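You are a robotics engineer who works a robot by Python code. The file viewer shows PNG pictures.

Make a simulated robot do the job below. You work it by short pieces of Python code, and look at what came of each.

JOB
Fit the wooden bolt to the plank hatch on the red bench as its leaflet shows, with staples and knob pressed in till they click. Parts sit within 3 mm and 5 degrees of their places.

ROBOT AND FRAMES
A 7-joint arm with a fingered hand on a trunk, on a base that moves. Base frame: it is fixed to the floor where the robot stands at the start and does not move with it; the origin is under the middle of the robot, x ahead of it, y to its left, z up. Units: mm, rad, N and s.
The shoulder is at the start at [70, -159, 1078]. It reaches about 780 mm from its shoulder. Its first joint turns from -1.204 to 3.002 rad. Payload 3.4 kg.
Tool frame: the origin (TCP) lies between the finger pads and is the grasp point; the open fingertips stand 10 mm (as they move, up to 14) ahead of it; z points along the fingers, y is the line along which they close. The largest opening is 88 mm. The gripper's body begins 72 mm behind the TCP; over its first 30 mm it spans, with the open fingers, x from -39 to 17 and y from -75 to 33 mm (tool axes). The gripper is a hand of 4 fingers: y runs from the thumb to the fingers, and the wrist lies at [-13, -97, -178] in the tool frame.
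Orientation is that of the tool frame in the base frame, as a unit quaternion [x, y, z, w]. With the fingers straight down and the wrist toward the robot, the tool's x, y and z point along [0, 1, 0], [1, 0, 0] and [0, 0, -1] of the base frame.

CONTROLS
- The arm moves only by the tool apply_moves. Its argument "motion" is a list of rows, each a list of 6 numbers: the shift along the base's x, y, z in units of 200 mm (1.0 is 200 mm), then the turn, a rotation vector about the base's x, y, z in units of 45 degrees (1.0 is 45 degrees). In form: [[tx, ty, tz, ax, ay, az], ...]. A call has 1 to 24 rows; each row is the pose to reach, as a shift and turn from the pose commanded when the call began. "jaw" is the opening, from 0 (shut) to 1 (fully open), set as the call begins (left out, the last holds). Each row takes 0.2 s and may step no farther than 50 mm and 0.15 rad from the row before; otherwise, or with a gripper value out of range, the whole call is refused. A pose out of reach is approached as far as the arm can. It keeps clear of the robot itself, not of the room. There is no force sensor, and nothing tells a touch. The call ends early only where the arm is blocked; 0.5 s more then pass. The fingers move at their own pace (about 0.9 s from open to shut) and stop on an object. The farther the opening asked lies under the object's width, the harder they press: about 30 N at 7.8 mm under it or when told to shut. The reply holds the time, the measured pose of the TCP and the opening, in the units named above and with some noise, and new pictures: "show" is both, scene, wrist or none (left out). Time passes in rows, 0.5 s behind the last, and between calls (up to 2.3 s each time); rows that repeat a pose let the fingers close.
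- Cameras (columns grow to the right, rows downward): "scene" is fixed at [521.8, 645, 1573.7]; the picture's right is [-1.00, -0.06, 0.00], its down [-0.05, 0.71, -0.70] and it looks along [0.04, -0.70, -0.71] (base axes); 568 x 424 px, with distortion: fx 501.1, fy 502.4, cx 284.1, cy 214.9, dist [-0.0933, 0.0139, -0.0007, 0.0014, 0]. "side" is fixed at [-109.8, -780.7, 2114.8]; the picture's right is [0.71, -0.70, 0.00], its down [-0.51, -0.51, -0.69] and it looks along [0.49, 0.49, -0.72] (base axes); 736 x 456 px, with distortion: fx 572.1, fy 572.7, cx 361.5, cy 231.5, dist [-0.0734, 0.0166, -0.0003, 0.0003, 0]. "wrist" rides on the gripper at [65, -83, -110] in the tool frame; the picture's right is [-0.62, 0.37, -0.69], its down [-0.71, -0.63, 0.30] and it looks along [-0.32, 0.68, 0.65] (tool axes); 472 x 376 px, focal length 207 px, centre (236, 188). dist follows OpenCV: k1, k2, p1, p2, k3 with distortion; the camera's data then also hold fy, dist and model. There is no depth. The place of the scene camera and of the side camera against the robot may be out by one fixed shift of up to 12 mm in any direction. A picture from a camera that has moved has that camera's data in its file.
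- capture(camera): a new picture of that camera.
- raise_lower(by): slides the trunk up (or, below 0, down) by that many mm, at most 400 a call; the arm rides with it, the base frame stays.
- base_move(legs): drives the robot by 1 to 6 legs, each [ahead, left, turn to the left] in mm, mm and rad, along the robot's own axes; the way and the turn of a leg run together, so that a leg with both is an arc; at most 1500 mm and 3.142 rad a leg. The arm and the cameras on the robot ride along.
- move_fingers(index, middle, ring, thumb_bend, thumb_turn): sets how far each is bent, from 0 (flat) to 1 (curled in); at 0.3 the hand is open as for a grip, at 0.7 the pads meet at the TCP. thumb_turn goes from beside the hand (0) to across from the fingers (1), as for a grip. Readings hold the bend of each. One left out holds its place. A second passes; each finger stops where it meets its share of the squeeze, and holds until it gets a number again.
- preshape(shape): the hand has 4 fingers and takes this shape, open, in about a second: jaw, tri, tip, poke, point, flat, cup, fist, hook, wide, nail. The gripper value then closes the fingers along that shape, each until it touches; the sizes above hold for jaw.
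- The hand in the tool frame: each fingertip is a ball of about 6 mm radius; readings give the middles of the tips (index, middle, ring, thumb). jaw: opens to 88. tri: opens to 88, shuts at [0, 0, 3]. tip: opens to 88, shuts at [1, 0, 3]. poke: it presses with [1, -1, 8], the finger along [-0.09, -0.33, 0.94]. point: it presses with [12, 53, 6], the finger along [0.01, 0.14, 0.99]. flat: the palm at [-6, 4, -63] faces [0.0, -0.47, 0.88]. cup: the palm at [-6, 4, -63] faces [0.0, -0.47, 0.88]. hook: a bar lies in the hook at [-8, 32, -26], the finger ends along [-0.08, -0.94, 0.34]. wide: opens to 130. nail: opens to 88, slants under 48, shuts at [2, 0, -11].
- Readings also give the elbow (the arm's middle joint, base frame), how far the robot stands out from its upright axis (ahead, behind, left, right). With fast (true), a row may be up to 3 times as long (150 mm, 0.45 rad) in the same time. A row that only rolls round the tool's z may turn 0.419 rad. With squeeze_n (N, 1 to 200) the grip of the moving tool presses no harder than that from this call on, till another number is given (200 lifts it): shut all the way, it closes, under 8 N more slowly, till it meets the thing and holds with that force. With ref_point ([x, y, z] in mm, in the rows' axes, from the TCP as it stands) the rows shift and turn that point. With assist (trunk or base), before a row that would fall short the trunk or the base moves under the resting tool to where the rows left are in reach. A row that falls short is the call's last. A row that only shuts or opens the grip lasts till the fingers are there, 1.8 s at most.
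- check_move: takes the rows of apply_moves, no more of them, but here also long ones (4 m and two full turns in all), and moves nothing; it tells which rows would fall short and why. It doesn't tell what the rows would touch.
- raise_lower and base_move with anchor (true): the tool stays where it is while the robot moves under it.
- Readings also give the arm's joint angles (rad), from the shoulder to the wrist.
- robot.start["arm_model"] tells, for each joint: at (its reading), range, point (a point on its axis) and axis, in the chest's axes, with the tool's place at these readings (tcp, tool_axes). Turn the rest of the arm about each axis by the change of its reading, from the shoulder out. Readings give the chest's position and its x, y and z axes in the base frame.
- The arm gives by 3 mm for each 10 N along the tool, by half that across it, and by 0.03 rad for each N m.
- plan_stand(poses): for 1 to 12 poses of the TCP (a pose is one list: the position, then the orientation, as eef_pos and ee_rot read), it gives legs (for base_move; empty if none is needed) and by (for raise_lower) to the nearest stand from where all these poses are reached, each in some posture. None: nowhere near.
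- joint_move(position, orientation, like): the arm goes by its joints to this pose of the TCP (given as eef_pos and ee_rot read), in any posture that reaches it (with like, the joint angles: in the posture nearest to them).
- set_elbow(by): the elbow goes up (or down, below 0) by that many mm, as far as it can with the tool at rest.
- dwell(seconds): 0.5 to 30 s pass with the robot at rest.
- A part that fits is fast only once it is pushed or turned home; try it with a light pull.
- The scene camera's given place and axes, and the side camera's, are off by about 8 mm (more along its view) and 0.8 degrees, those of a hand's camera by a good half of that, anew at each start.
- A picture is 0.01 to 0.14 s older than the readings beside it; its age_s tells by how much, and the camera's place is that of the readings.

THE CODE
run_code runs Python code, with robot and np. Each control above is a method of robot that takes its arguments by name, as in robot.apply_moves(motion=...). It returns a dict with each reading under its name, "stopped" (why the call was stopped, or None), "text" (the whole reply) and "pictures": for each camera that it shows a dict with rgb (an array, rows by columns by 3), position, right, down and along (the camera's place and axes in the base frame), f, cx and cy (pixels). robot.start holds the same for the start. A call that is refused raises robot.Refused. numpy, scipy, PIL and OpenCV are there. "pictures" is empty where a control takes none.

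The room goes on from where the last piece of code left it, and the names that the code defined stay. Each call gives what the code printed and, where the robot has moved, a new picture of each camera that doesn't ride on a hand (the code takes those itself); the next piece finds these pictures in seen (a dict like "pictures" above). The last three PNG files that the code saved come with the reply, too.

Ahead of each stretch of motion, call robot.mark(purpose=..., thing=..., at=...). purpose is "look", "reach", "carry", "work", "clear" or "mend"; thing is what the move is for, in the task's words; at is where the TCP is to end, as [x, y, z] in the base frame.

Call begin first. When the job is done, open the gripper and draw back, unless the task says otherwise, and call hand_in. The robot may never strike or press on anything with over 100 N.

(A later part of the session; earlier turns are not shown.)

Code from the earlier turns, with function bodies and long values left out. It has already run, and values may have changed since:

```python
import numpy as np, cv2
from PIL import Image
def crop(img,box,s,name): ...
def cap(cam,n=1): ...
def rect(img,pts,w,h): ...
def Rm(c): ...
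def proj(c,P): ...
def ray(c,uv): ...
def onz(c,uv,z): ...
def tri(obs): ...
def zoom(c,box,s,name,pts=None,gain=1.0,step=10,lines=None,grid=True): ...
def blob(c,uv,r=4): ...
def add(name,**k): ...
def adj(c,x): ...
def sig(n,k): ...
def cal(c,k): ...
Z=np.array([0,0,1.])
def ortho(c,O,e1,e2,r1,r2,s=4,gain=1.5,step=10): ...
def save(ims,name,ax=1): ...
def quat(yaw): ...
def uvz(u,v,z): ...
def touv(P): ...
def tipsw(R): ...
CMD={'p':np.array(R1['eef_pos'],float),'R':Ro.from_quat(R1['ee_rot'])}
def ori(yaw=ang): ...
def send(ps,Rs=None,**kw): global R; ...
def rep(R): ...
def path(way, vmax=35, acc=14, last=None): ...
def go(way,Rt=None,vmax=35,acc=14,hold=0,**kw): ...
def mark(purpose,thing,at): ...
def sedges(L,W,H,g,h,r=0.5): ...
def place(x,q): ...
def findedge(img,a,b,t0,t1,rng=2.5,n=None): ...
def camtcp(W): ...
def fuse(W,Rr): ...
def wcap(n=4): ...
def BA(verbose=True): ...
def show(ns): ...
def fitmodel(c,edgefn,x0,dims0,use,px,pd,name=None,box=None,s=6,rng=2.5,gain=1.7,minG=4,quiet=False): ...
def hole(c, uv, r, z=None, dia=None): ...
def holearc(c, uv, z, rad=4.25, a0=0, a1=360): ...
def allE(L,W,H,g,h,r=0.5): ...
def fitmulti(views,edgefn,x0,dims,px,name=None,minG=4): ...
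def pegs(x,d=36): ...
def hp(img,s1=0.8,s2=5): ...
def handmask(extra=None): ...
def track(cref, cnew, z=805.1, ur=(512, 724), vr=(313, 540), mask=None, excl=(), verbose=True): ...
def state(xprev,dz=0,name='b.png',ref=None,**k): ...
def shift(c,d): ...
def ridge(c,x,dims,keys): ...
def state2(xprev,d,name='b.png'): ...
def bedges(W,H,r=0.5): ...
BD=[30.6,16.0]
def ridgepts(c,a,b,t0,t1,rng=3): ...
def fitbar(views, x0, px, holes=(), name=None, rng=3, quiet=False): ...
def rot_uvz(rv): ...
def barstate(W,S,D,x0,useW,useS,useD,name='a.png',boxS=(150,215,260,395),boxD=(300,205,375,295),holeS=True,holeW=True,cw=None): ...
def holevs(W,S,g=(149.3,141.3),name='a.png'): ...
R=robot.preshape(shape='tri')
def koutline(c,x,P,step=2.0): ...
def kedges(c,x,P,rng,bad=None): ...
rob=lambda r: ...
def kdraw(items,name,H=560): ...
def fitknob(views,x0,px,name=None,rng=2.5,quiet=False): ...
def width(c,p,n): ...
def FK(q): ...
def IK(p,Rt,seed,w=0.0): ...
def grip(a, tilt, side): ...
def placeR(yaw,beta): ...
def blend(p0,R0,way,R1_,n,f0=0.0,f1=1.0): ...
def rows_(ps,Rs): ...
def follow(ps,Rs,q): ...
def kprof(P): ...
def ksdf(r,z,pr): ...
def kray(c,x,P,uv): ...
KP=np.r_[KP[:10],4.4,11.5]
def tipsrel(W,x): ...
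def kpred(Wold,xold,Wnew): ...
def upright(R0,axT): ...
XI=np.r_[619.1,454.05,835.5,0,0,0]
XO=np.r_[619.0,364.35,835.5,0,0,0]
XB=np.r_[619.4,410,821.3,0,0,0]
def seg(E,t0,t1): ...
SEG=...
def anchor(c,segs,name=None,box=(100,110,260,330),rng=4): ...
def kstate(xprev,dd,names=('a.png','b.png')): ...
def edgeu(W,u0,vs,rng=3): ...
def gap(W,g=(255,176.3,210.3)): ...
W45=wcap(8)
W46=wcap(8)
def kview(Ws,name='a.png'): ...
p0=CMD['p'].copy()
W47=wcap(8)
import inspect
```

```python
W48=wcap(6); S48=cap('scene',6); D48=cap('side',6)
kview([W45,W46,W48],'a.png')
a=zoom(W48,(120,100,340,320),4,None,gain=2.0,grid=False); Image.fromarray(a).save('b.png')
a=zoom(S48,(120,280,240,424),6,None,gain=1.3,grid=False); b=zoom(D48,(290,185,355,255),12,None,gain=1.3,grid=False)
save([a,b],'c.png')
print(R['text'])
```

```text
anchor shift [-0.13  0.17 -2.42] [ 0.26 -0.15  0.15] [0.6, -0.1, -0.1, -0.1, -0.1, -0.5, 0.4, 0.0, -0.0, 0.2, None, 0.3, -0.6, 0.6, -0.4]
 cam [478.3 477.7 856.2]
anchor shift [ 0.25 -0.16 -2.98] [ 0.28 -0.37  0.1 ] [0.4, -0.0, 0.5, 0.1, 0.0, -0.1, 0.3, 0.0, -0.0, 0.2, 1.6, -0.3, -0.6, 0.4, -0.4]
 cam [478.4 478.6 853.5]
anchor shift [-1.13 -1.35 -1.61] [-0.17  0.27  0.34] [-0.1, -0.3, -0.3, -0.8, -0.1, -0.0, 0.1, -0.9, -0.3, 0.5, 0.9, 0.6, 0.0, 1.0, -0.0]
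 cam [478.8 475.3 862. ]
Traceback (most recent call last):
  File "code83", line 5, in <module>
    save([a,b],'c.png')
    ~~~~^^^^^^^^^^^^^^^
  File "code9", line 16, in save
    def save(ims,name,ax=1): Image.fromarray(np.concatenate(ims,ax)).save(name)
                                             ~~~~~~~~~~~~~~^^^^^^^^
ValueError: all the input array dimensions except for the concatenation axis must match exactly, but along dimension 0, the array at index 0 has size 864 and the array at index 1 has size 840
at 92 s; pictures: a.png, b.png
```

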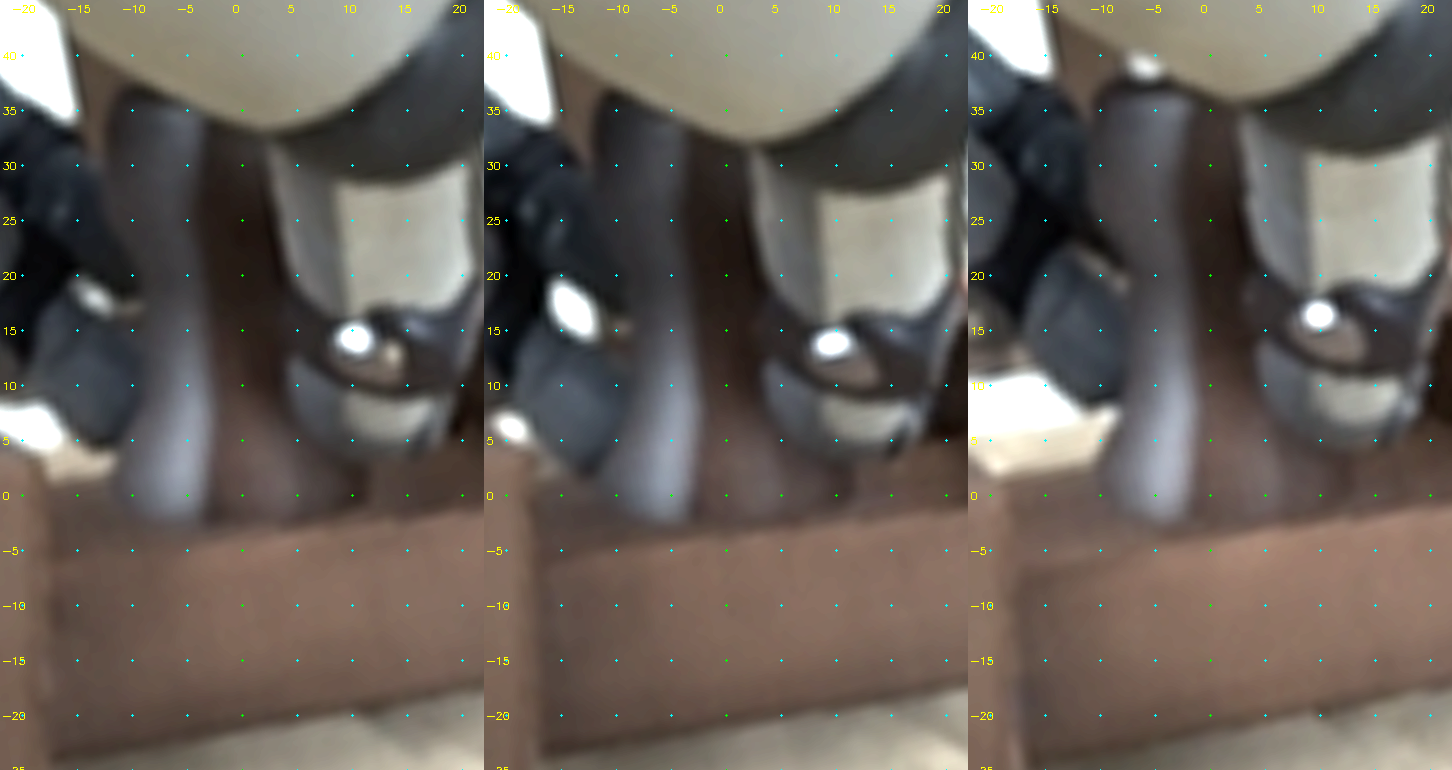

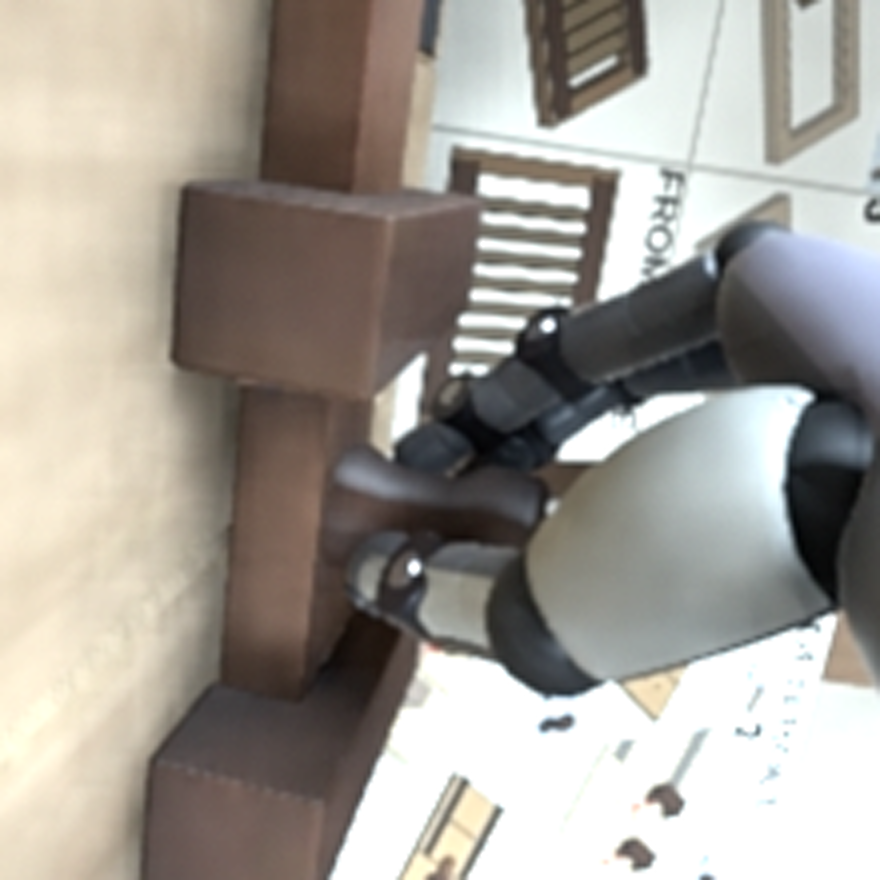

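```python
Image.fromarray(S48['rgb']).resize((1136,848),Image.BICUBIC).save('a.png'); Image.fromarray(D48['rgb']).resize((1472,912),Image.BICUBIC).save('b.png')
print(R['text'])
Rm=CMD['R'].as_matrix(); print('tool axes in uvz',[touv(Rm[:,i]).round(2) for i in range(3)])
p0=CMD['p'].copy()
for end in [uvz(520,430,960),uvz(500,400,970),uvz(540,440,980)]:
    ps,Rs=blend(p0,CMD['R'],[p0-Rm[:,2]*30+Z*32,end],CMD['R'],9)
    print(touv(end),robot.check_move(motion=rows_(ps,Rs))['text'])
```

```text
time_s: 92.4
eef_pos: [708.3, 230.0, 842.5]
ee_rot: [0.589, 0.715, -0.172, 0.336]
opening: 13.3
shape: tri
bend: [0.67, 0.64, 1.0, 0.62, 1.0]
fingertips: [[6.2, 9.2, 4.4], [-8.3, 13.4, 1.6], [-20.7, -3.1, -55.0], [2.2, -15.4, 1.5]]
joint angles: [1.85, -0.201, 0.923, 1.546, 0.834, 1.349, -1.824]
elbow: [467.0, 95.4, 1135.2]
joints allow a turn about the tool's z of: [1.047, -0.873]
trunk travel left (down, up): [-700.0, 140.0]
robot x, y, heading: [167.0, 261.5, -0.274]
stands out: [565.0, 232.0, 262.0, 261.0]
chest position: [167.2, 261.2, 1078.0]
chest axes: [[0.9634, -0.2681, -0.0012], [0.2681, 0.9634, 0.0], [0.0012, -0.0003, 1.0]]
tool axes in uvz [array([-0.27,  0.68, -0.68]), array([0.86, 0.49, 0.15]), array([ 0.44, -0.55, -0.71])]
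[520. 430. 960.] every row is in reach
fingertips at the last pose, as now bent (base frame): [[625.0, 279.0, 955.0], [631.0, 271.0, 967.0], [599.0, 294.0, 1014.0], [602.0, 271.0, 956.0]]
[500. 400. 970.] every row is in reach
fingertips at the last pose, as now bent (base frame): [[598.0, 255.0, 965.0], [603.0, 248.0, 977.0], [572.0, 271.0, 1024.0], [575.0, 248.0, 966.0]]
[540. 440. 980.] every row is in reach
fingertips at the last pose, as now bent (base frame): [[647.0, 283.0, 975.0], [652.0, 275.0, 987.0], [621.0, 298.0, 1034.0], [624.0, 275.0, 976.0]]
at 92 s; pictures: scene, side, a.png, b.png
```

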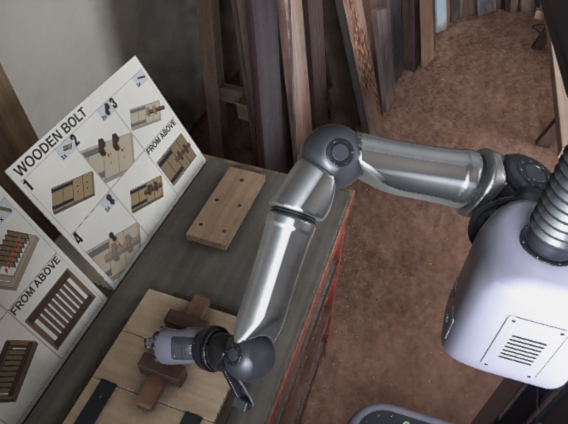

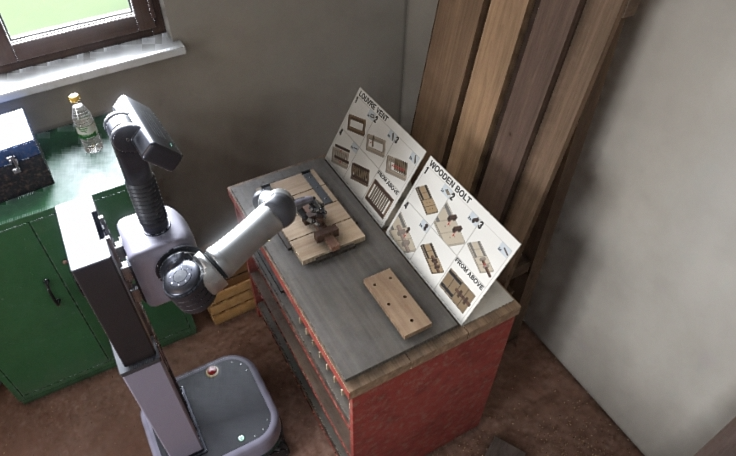

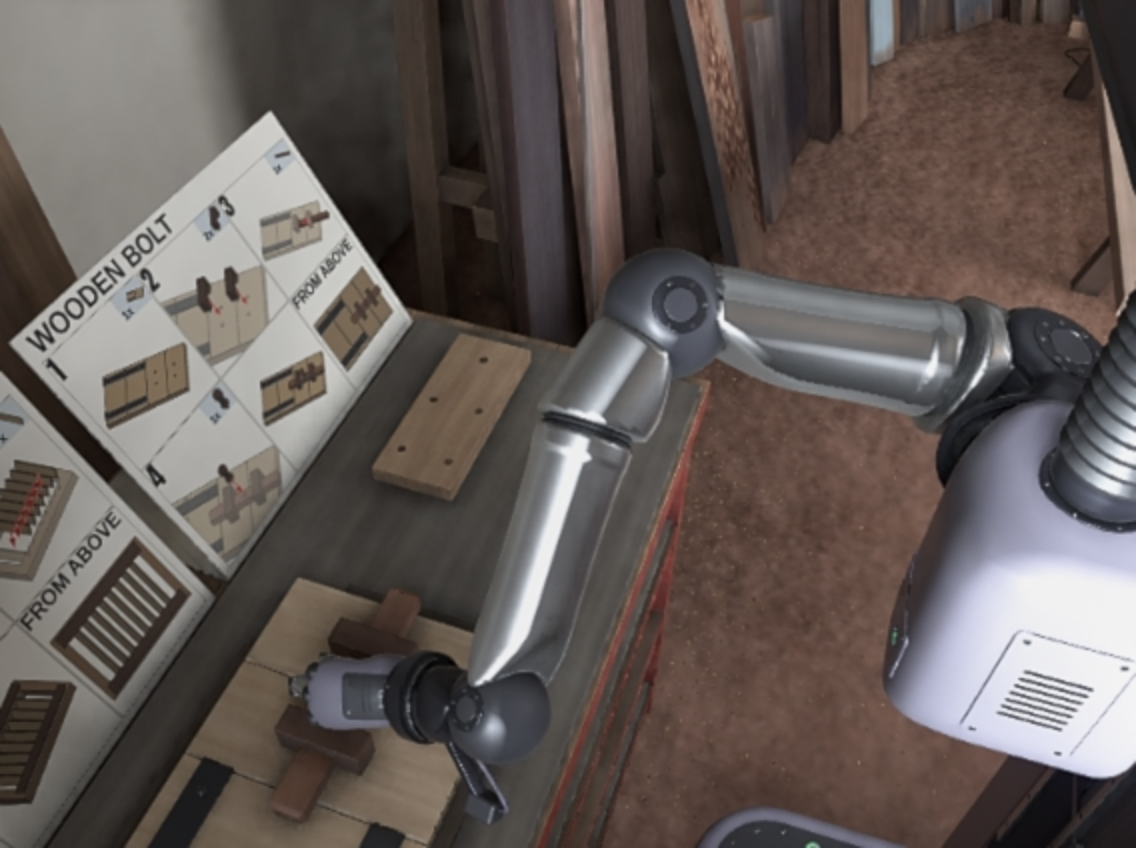

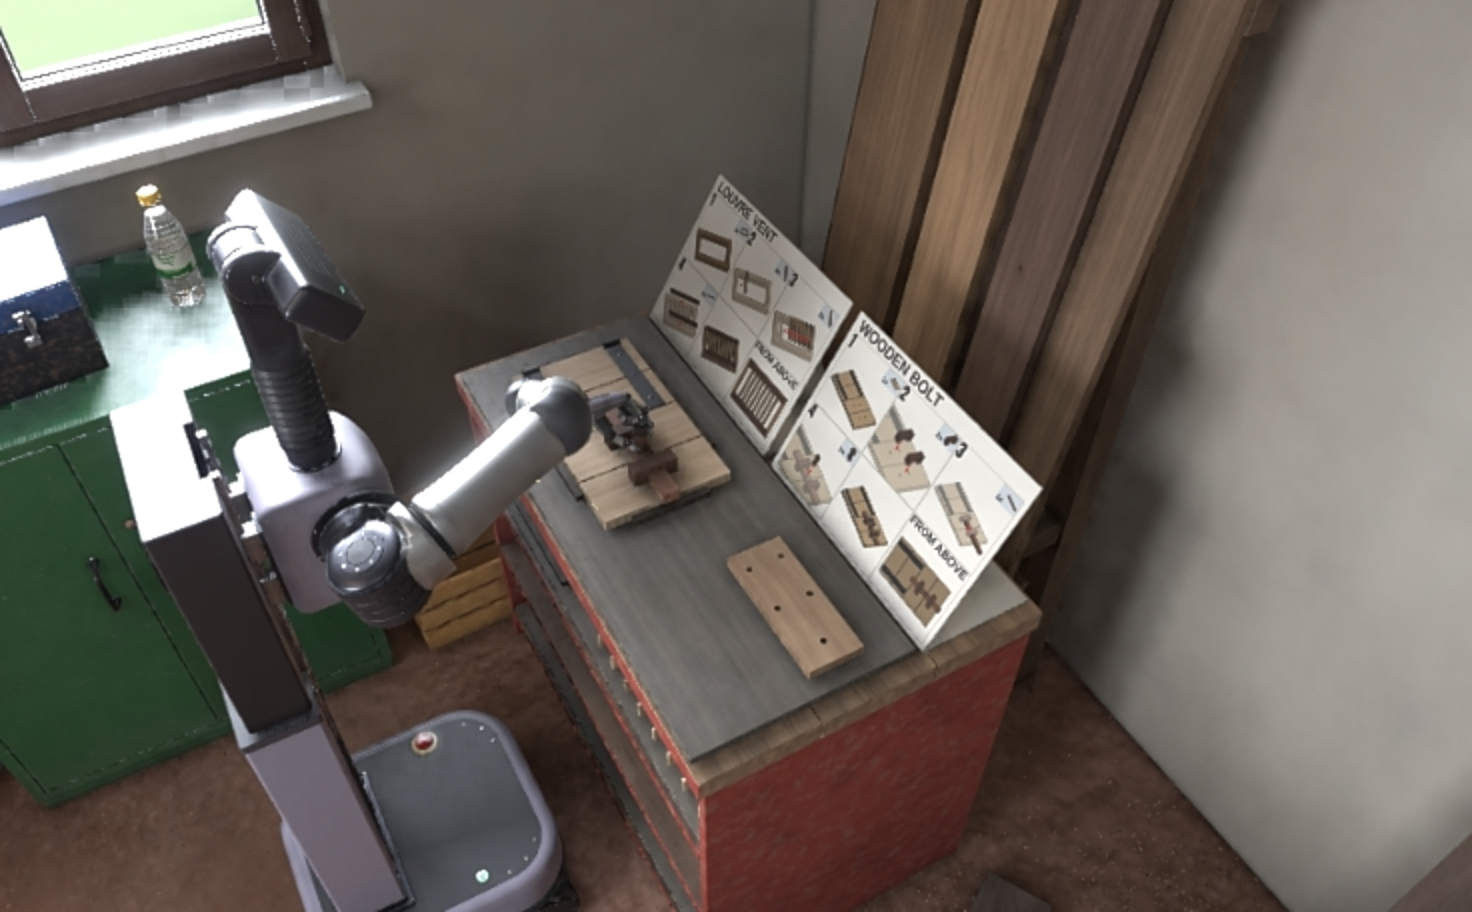

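```python
end=uvz(520,425,935)
mark('clear','knob',end)
p0=CMD['p'].copy(); Rm=CMD['R'].as_matrix()
d=(-Rm[:,2]*0.6+Z*0.6); d/=np.linalg.norm(d)
send([p0,p0,p0,p0+d*6,p0+d*20,p0+d*38,p0+d*52],None,jaw=0.55)
W49=wcap(6); S49=cap('scene',4); D49=cap('side',4)
a=zoom(W49,(60,60,340,340),4,None,gain=1.8,grid=False); Image.fromarray(a).save('a.png')
kview([W49],'b.png')
```

```text
t 95.3 stop None cmd [607.9 426.8 891.8] meas [605.5 427.  894.3] rot uvz deg [-40.44 -19.8   25.21] open 49.6 bend [0.48, 0.48, 0.95, 0.46, 1.0] tips [[7.5, 29.8, 3.5], [-7.5, 29.7, 3.0], [-21.1, -5.9, -46.0], [-0.1, -30.9, 3.9]]
Traceback (most recent call last):
  File "code85", line 6, in <module>
    W49=wcap(6); S49=cap('scene',4); D49=cap('side',4)
  File "code19", line 7, in wcap
    def wcap(n=4): return fuse(cap('wrist',n),R)
                          ~~~~^^^^^^^^^^^^^^^^^^
  File "code19", line 3, in fuse
    W=dict(W); Rt=Ro.from_quat(Rr['ee_rot']).as_matrix(); p2,Rt2=camtcp(W)
                                                                 ~~~~~~^^^
  File "code18", line 4, in camtcp
    Rt=Rm(W).T@MR; return W['position']-Rt@MP, Rt
       ~~^^^
TypeError: 'numpy.ndarray' object is not callable
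at 95 s; pictures: scene, side
```

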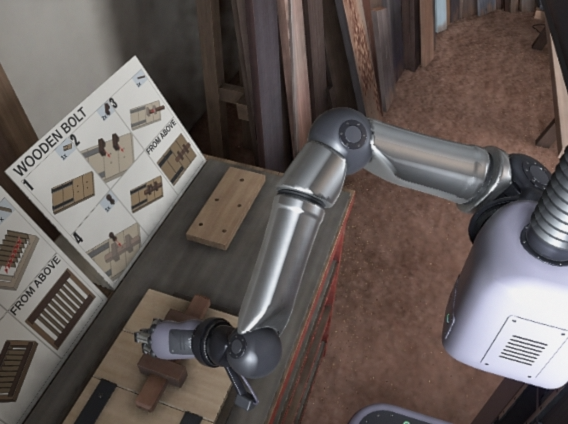

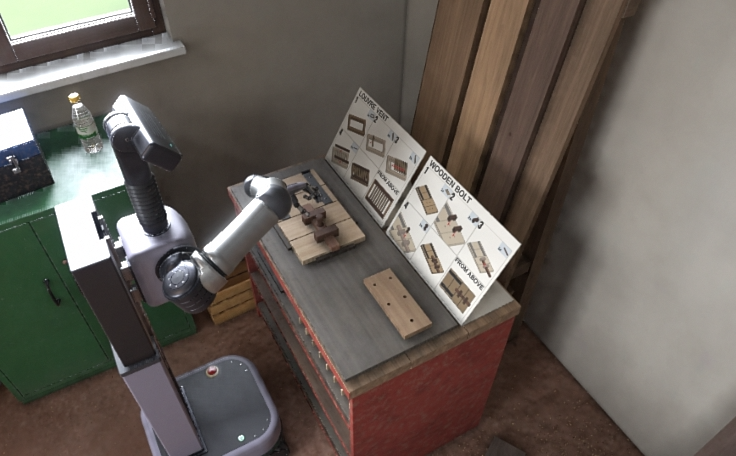

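```python
def Rm(c): return np.array([c['right'],c['down'],c['along']])
W49=wcap(8); S49=cap('scene',4); D49=cap('side',6)
a=zoom(W49,(60,40,340,320),4,None,gain=1.8,grid=False); Image.fromarray(a).save('a.png')
kview([W49],'b.png')
print(XI,XO,XB)
```

```text
anchor shift [ 0.23  0.19 -0.75] [-0.15  0.57  0.06] [0.8, -0.4, -0.1, -0.5, -1.1, -0.6, 0.6, -0.1, -0.1, 0.2, 0.3, 0.5, -0.8, 0.5, 0.0]
 cam [466.1 491.3 913.4]
[619.1  454.05 835.5    0.     0.     0.  ] [619.   364.35 835.5    0.     0.     0.  ] [619.4 410.  821.3   0.    0.    0. ]
at 95 s; pictures: a.png, b.png
```

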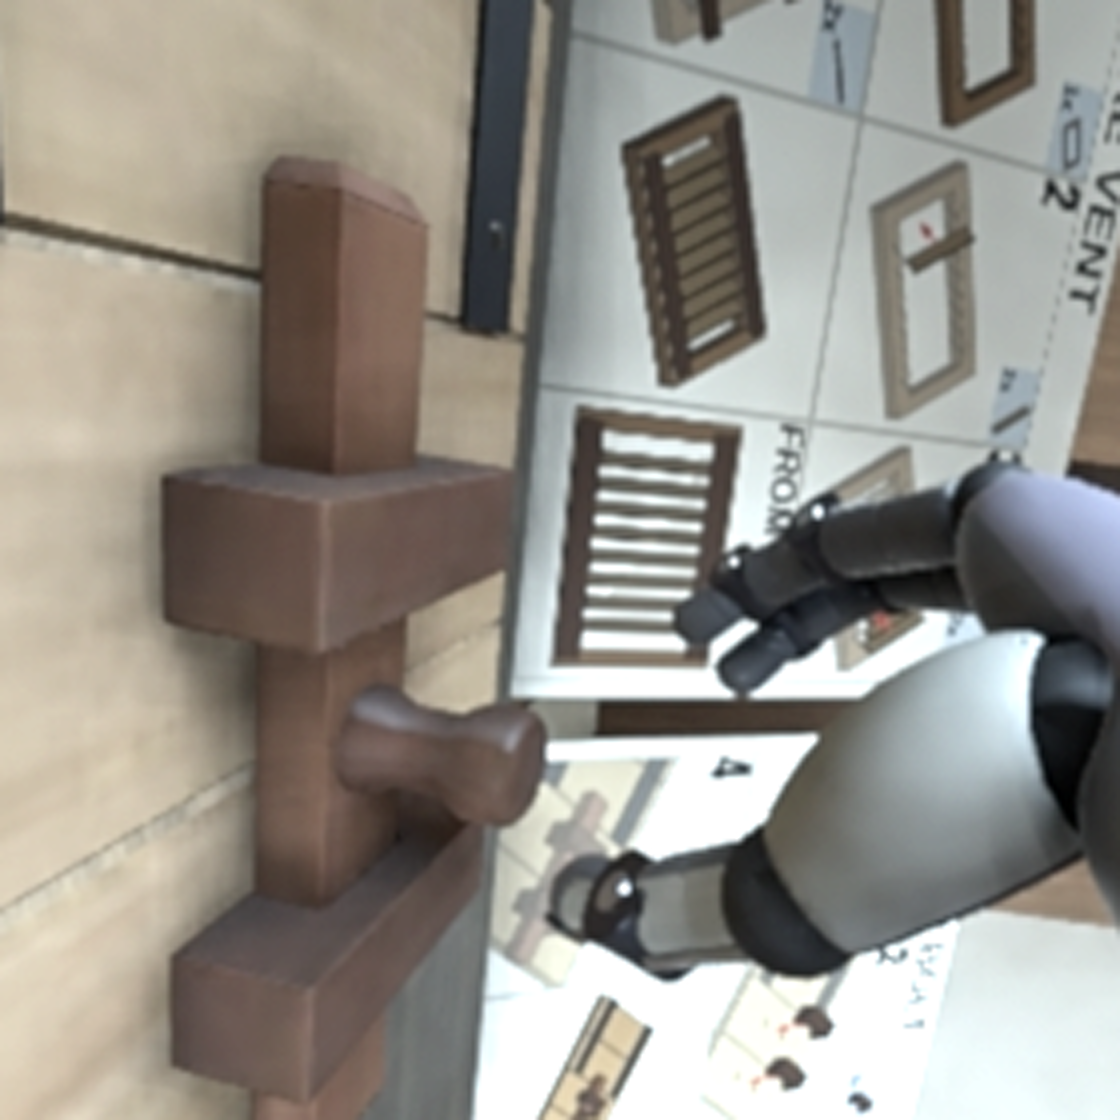

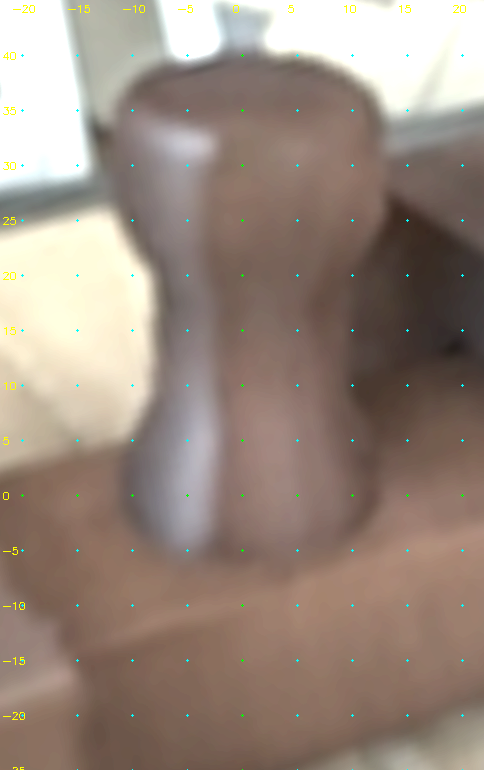

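```python
c49=anchor(cal(W49,'W'),SEG,'a.png',box=(85,70,215,330))
print(KP)
x1=fitknob([(c49,[],0.4)],[619.3,409.2,821.3,0,0],[0.5,3,3,.05,.05],'b.png')
x2=fitknob([(c49,[],0.4)],[619.3,409.2,821.3,0,0],[0.5,3,3,.002,.002])
r=robot.capture(camera='wrist'); print(r['text'])
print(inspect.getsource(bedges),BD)
```

```text
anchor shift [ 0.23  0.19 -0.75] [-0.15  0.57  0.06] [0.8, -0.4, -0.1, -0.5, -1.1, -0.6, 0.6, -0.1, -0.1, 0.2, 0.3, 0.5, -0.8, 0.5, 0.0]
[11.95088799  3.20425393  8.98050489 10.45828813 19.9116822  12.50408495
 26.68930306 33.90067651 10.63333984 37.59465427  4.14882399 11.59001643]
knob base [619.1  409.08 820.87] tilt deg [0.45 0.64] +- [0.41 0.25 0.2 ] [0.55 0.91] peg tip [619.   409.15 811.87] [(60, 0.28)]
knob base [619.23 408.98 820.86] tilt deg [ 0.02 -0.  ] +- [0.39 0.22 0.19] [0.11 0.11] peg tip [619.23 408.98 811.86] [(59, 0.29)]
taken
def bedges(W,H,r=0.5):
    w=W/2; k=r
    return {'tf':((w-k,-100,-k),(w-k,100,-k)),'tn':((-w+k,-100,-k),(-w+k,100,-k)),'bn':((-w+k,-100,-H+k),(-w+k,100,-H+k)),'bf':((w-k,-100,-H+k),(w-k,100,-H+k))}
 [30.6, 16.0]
at 95 s; pictures: a.png, b.png
```

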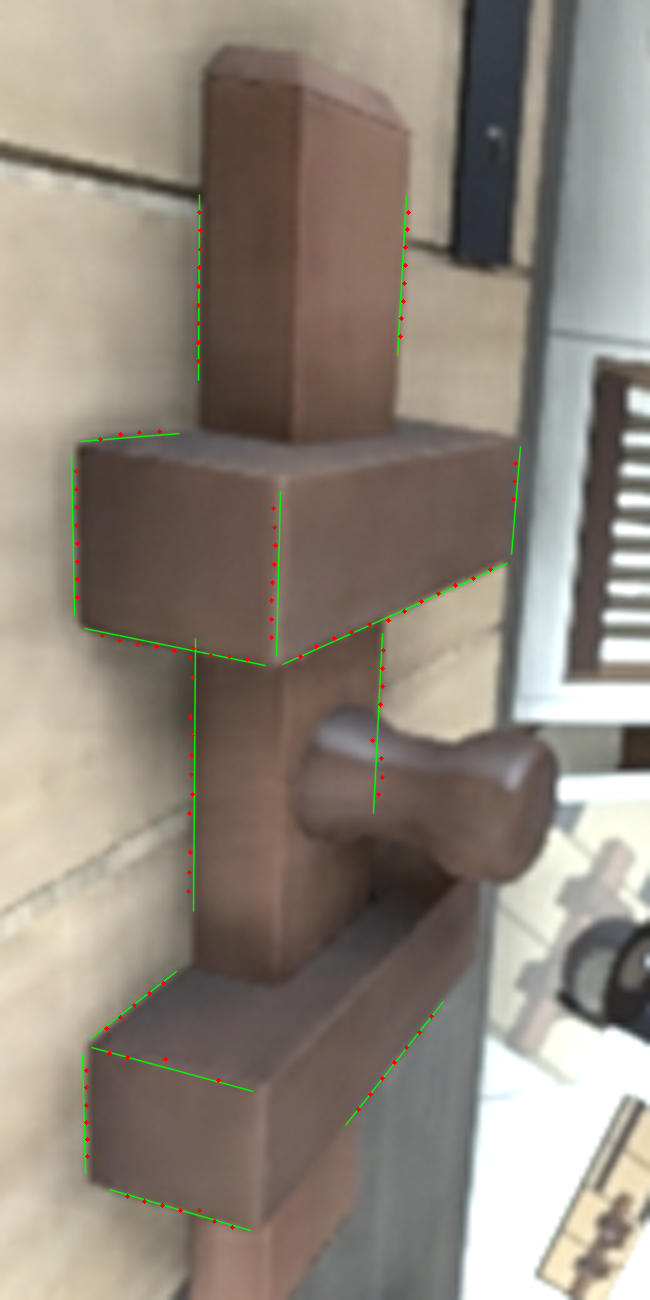

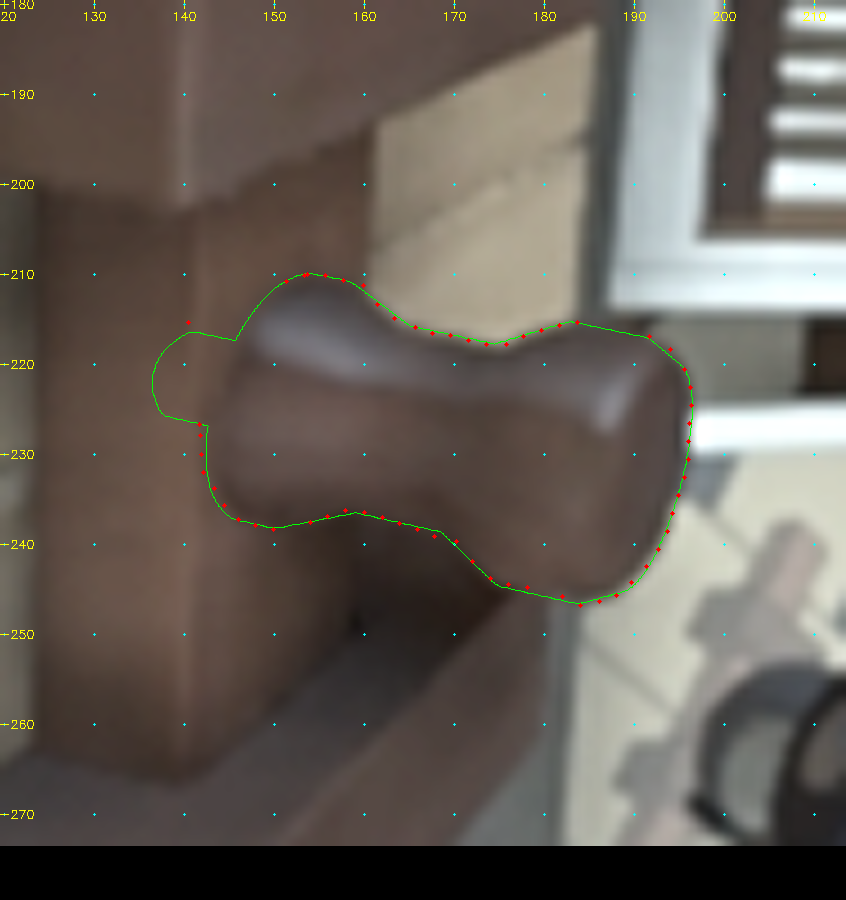

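```python
end=uvz(510,420,950)
mark('clear','knob',end)
ps,Rs=blend(CMD['p'].copy(),CMD['R'],[end],CMD['R'],6)
print(robot.check_move(motion=rows_(ps,Rs))['text'])
send(ps,None,jaw=1.0)
W50=wcap(8); S50=cap('scene',8); D50=cap('side',8)
a=zoom(S50,(120,280,240,424),6,None,gain=1.4,grid=False)[:840]; b=zoom(D50,(290,185,355,255),12,None,gain=1.3,grid=False)
save([a,b],'a.png')
Image.fromarray(np.rot90(zoom(W50,(0,0,472,376),3,None,gain=1.5,grid=False))).save('b.png')
```

```text
every row is in reach
fingertips at the last pose, as now bent (base frame): [[633.0, 278.0, 947.0], [634.0, 268.0, 958.0], [587.0, 281.0, 997.0], [575.0, 258.0, 944.0]]
t 96.9 stop None cmd [510. 420. 950.] meas [507.5 418.4 949.9] rot uvz deg [-40.41 -19.96  25.21] open 82.4 bend [0.33, 0.3, 0.95, 0.33, 0.97] tips [[6.4, 46.4, 4.0], [-5.8, 50.5, 3.1], [-21.1, -5.9, -46.0], [0.3, -50.3, 0.7]]
at 97 s; pictures: scene, side, a.png, b.png
```

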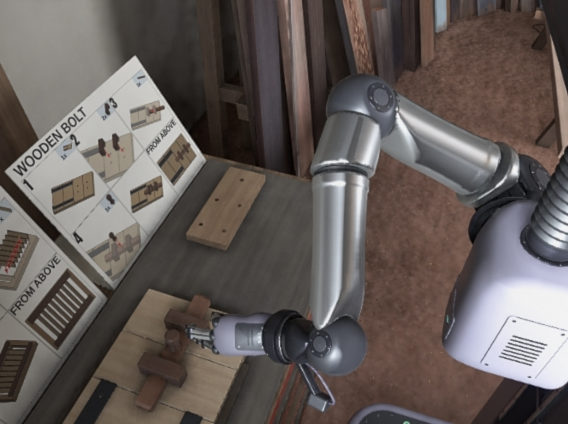

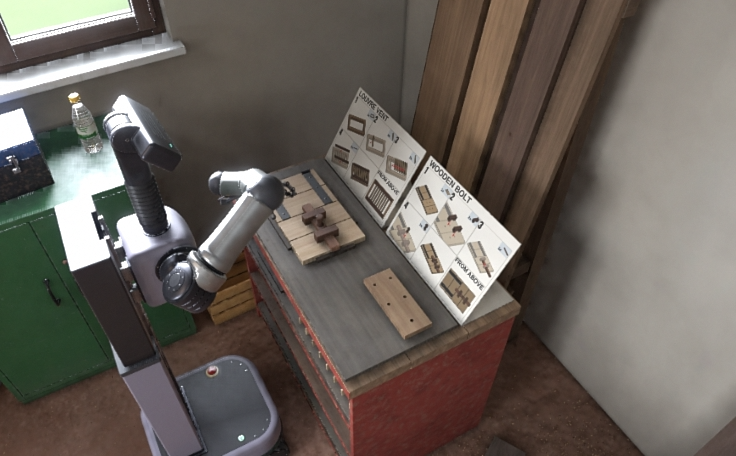

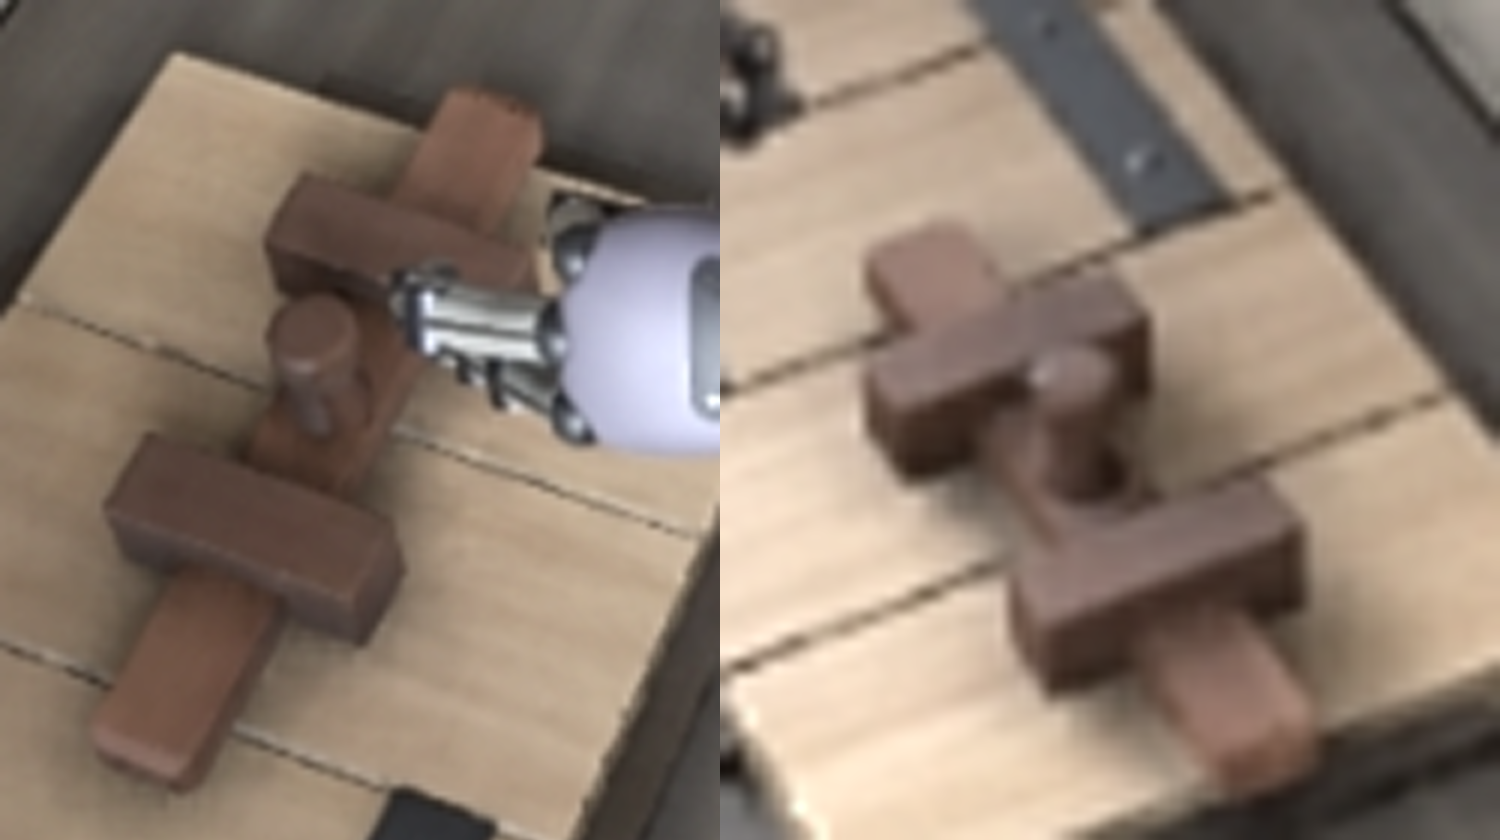

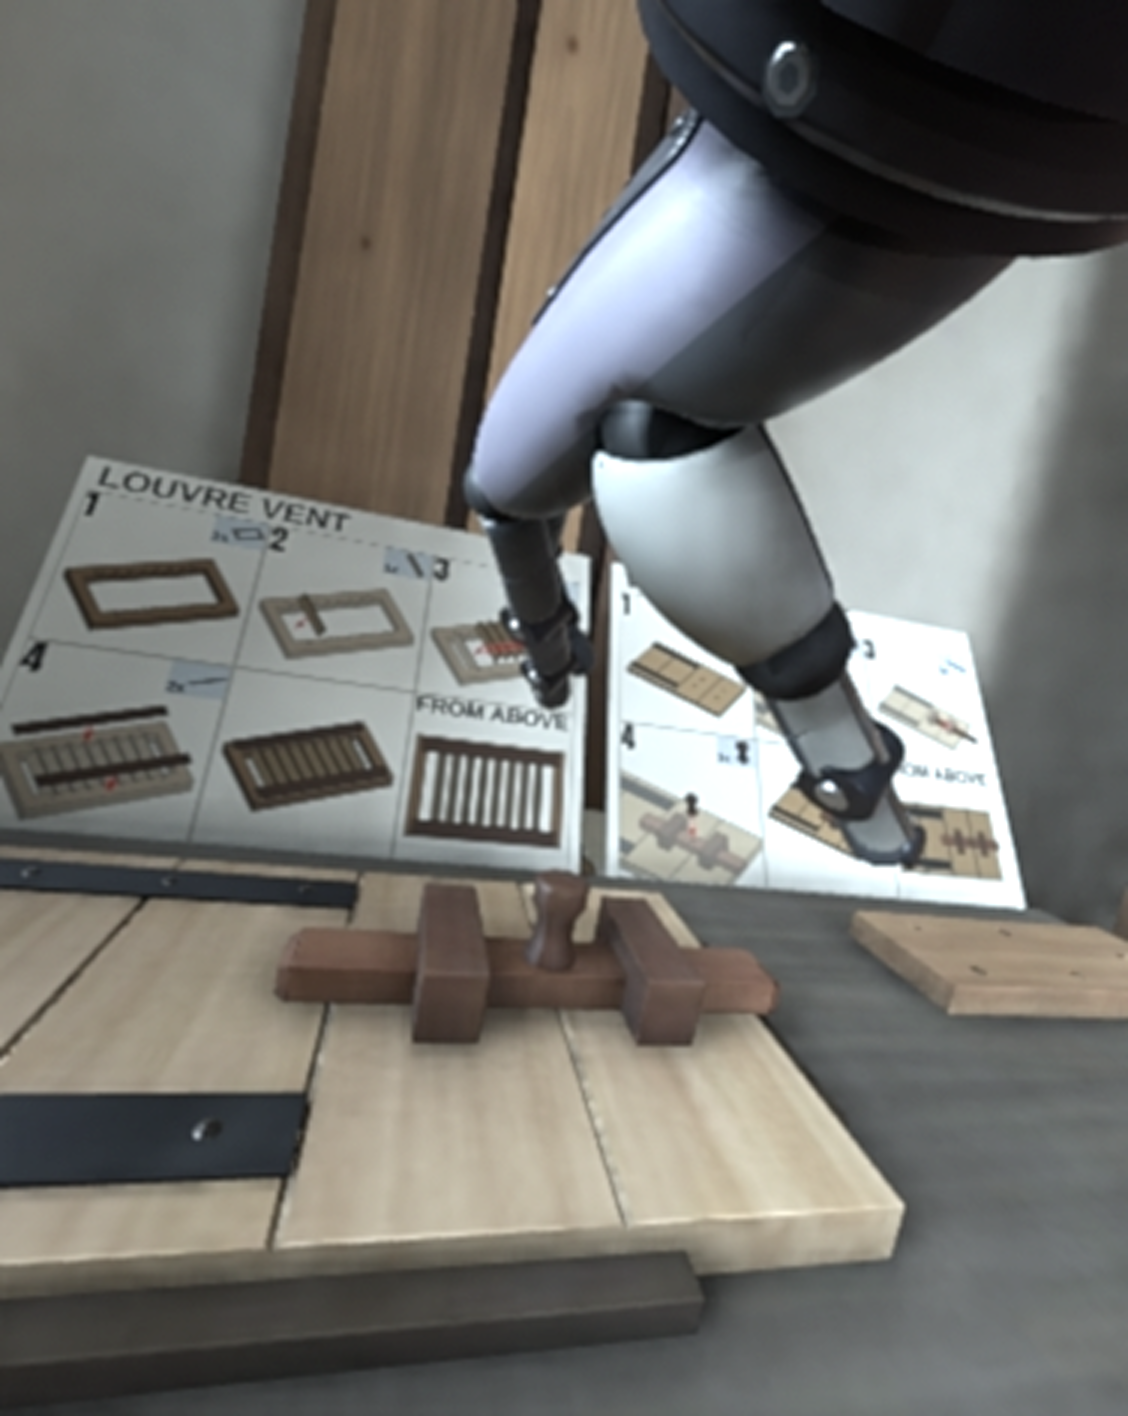

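```python
c50=anchor(cal(W50,'W'),SEG)
x3=fitknob([(c49,[],0.4),(c50,[],0.4),(cal(S50,'S'),[],0.5),(cal(D50,'D'),[],0.5)],[619.2,409.1,821.0,0,0],[3,3,3,.05,.05],'a.png')
s0=robot.start['pictures']
A=np.concatenate([zoom(s0['side']['rgb'],(220,80,530,400),2,None,grid=False),zoom(D50['rgb'],(220,80,530,400),2,None,grid=False)],1)
Image.fromarray(A).save('b.png')
B=np.concatenate([zoom(s0['scene']['rgb'],(0,50,330,424),2,None,grid=False),zoom(S50['rgb'],(0,50,330,424),2,None,grid=False)],1)
Image.fromarray(B).save('c.png')
```

```text
anchor shift [ 0.11  0.44 -0.62] [-0.12  0.21  0.06] [0.5, -0.1, 0.0, -0.4, -1.0, -0.2, 0.5, -0.2, -0.1, -0.0, -0.0, 0.4, -0.4, 0.4, -0.0]
knob base [619.18 409.   820.71] tilt deg [0.9  2.24] +- [0.29 0.17 0.14] [0.38 0.61] peg tip [618.82 409.14 811.71] [(59, 0.25), (38, 0.32), (49, 0.49), (29, 0.46)]
at 97 s; pictures: a.png, b.png, c.png
```

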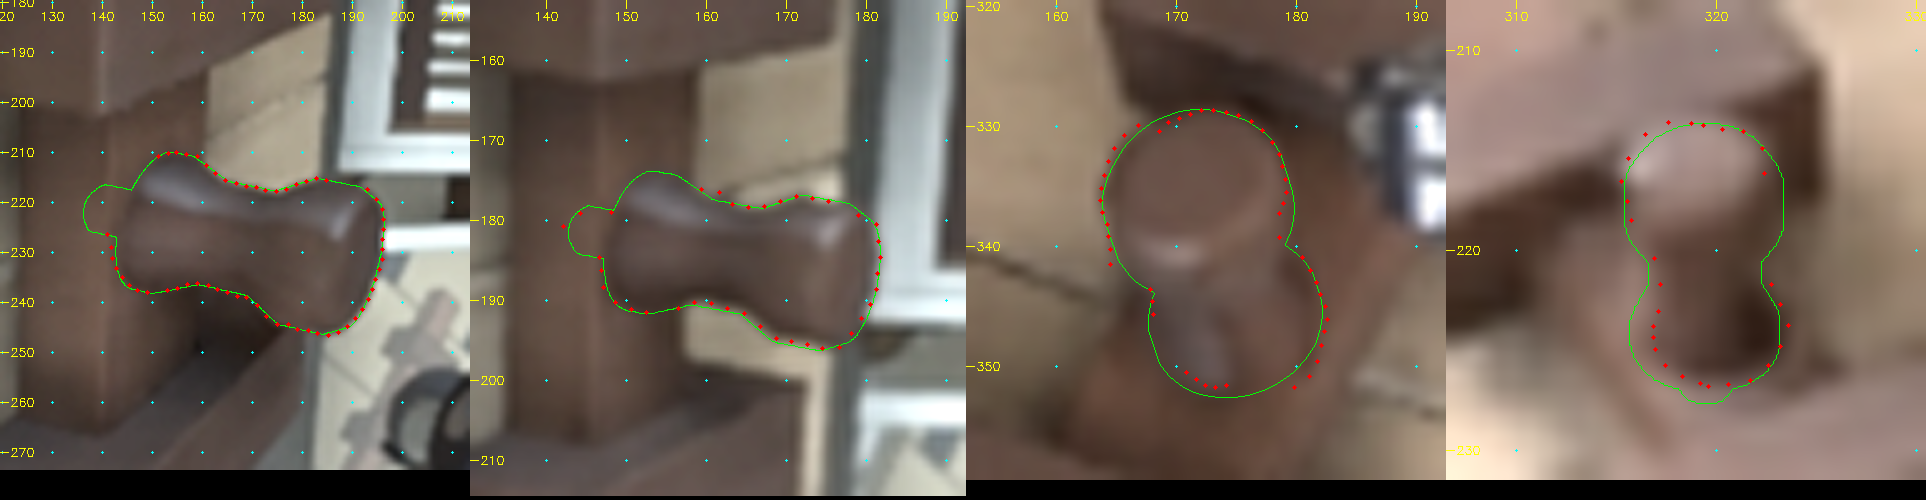

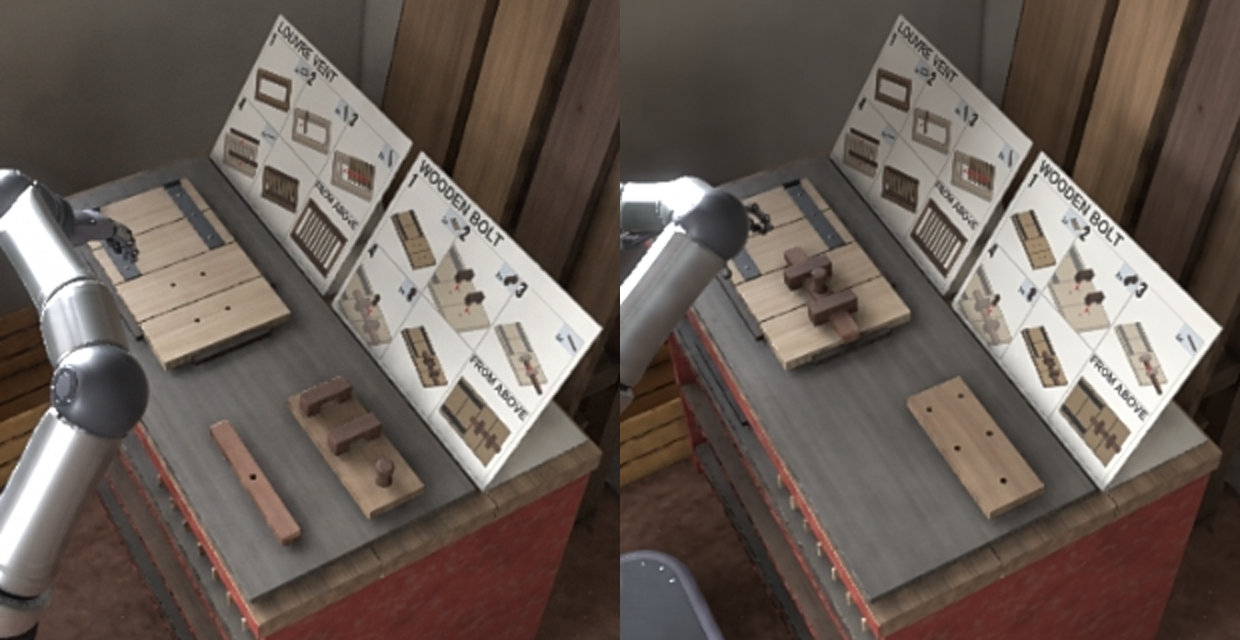

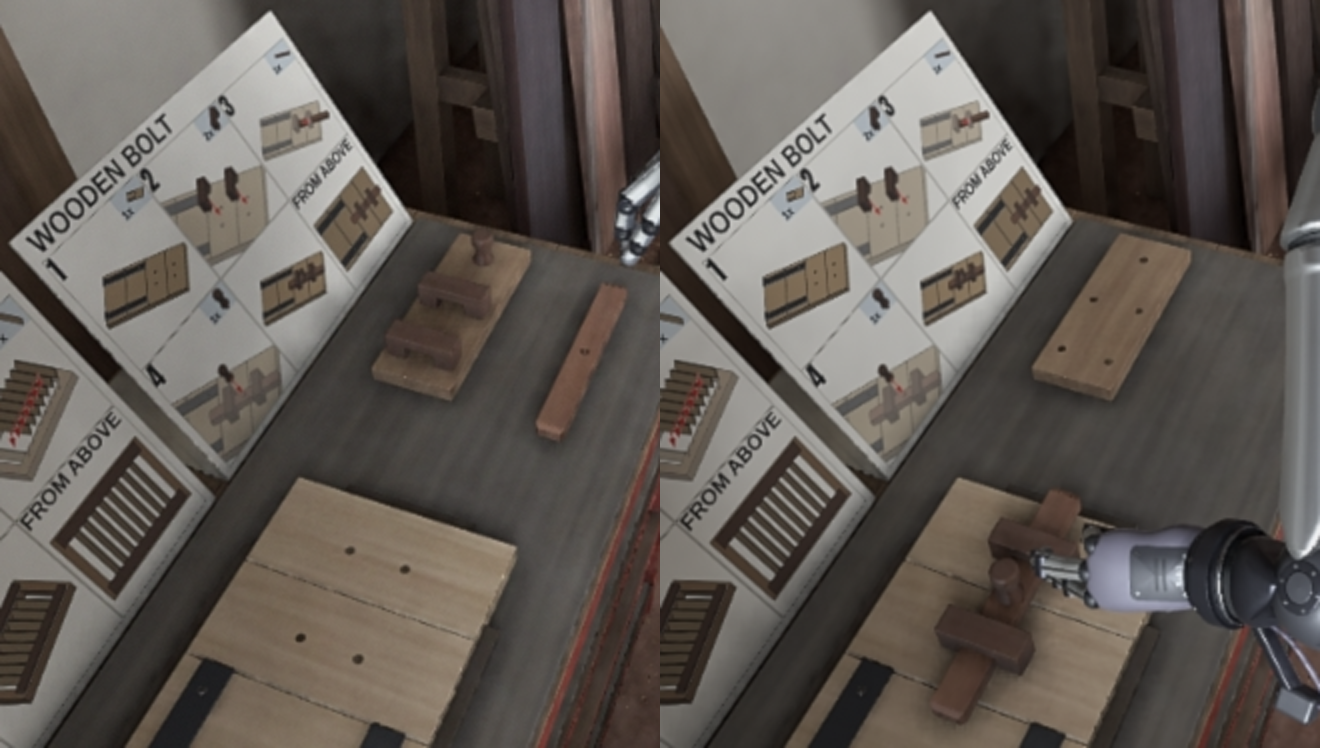

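Request:
hand_in()

```text
Handed in.
```

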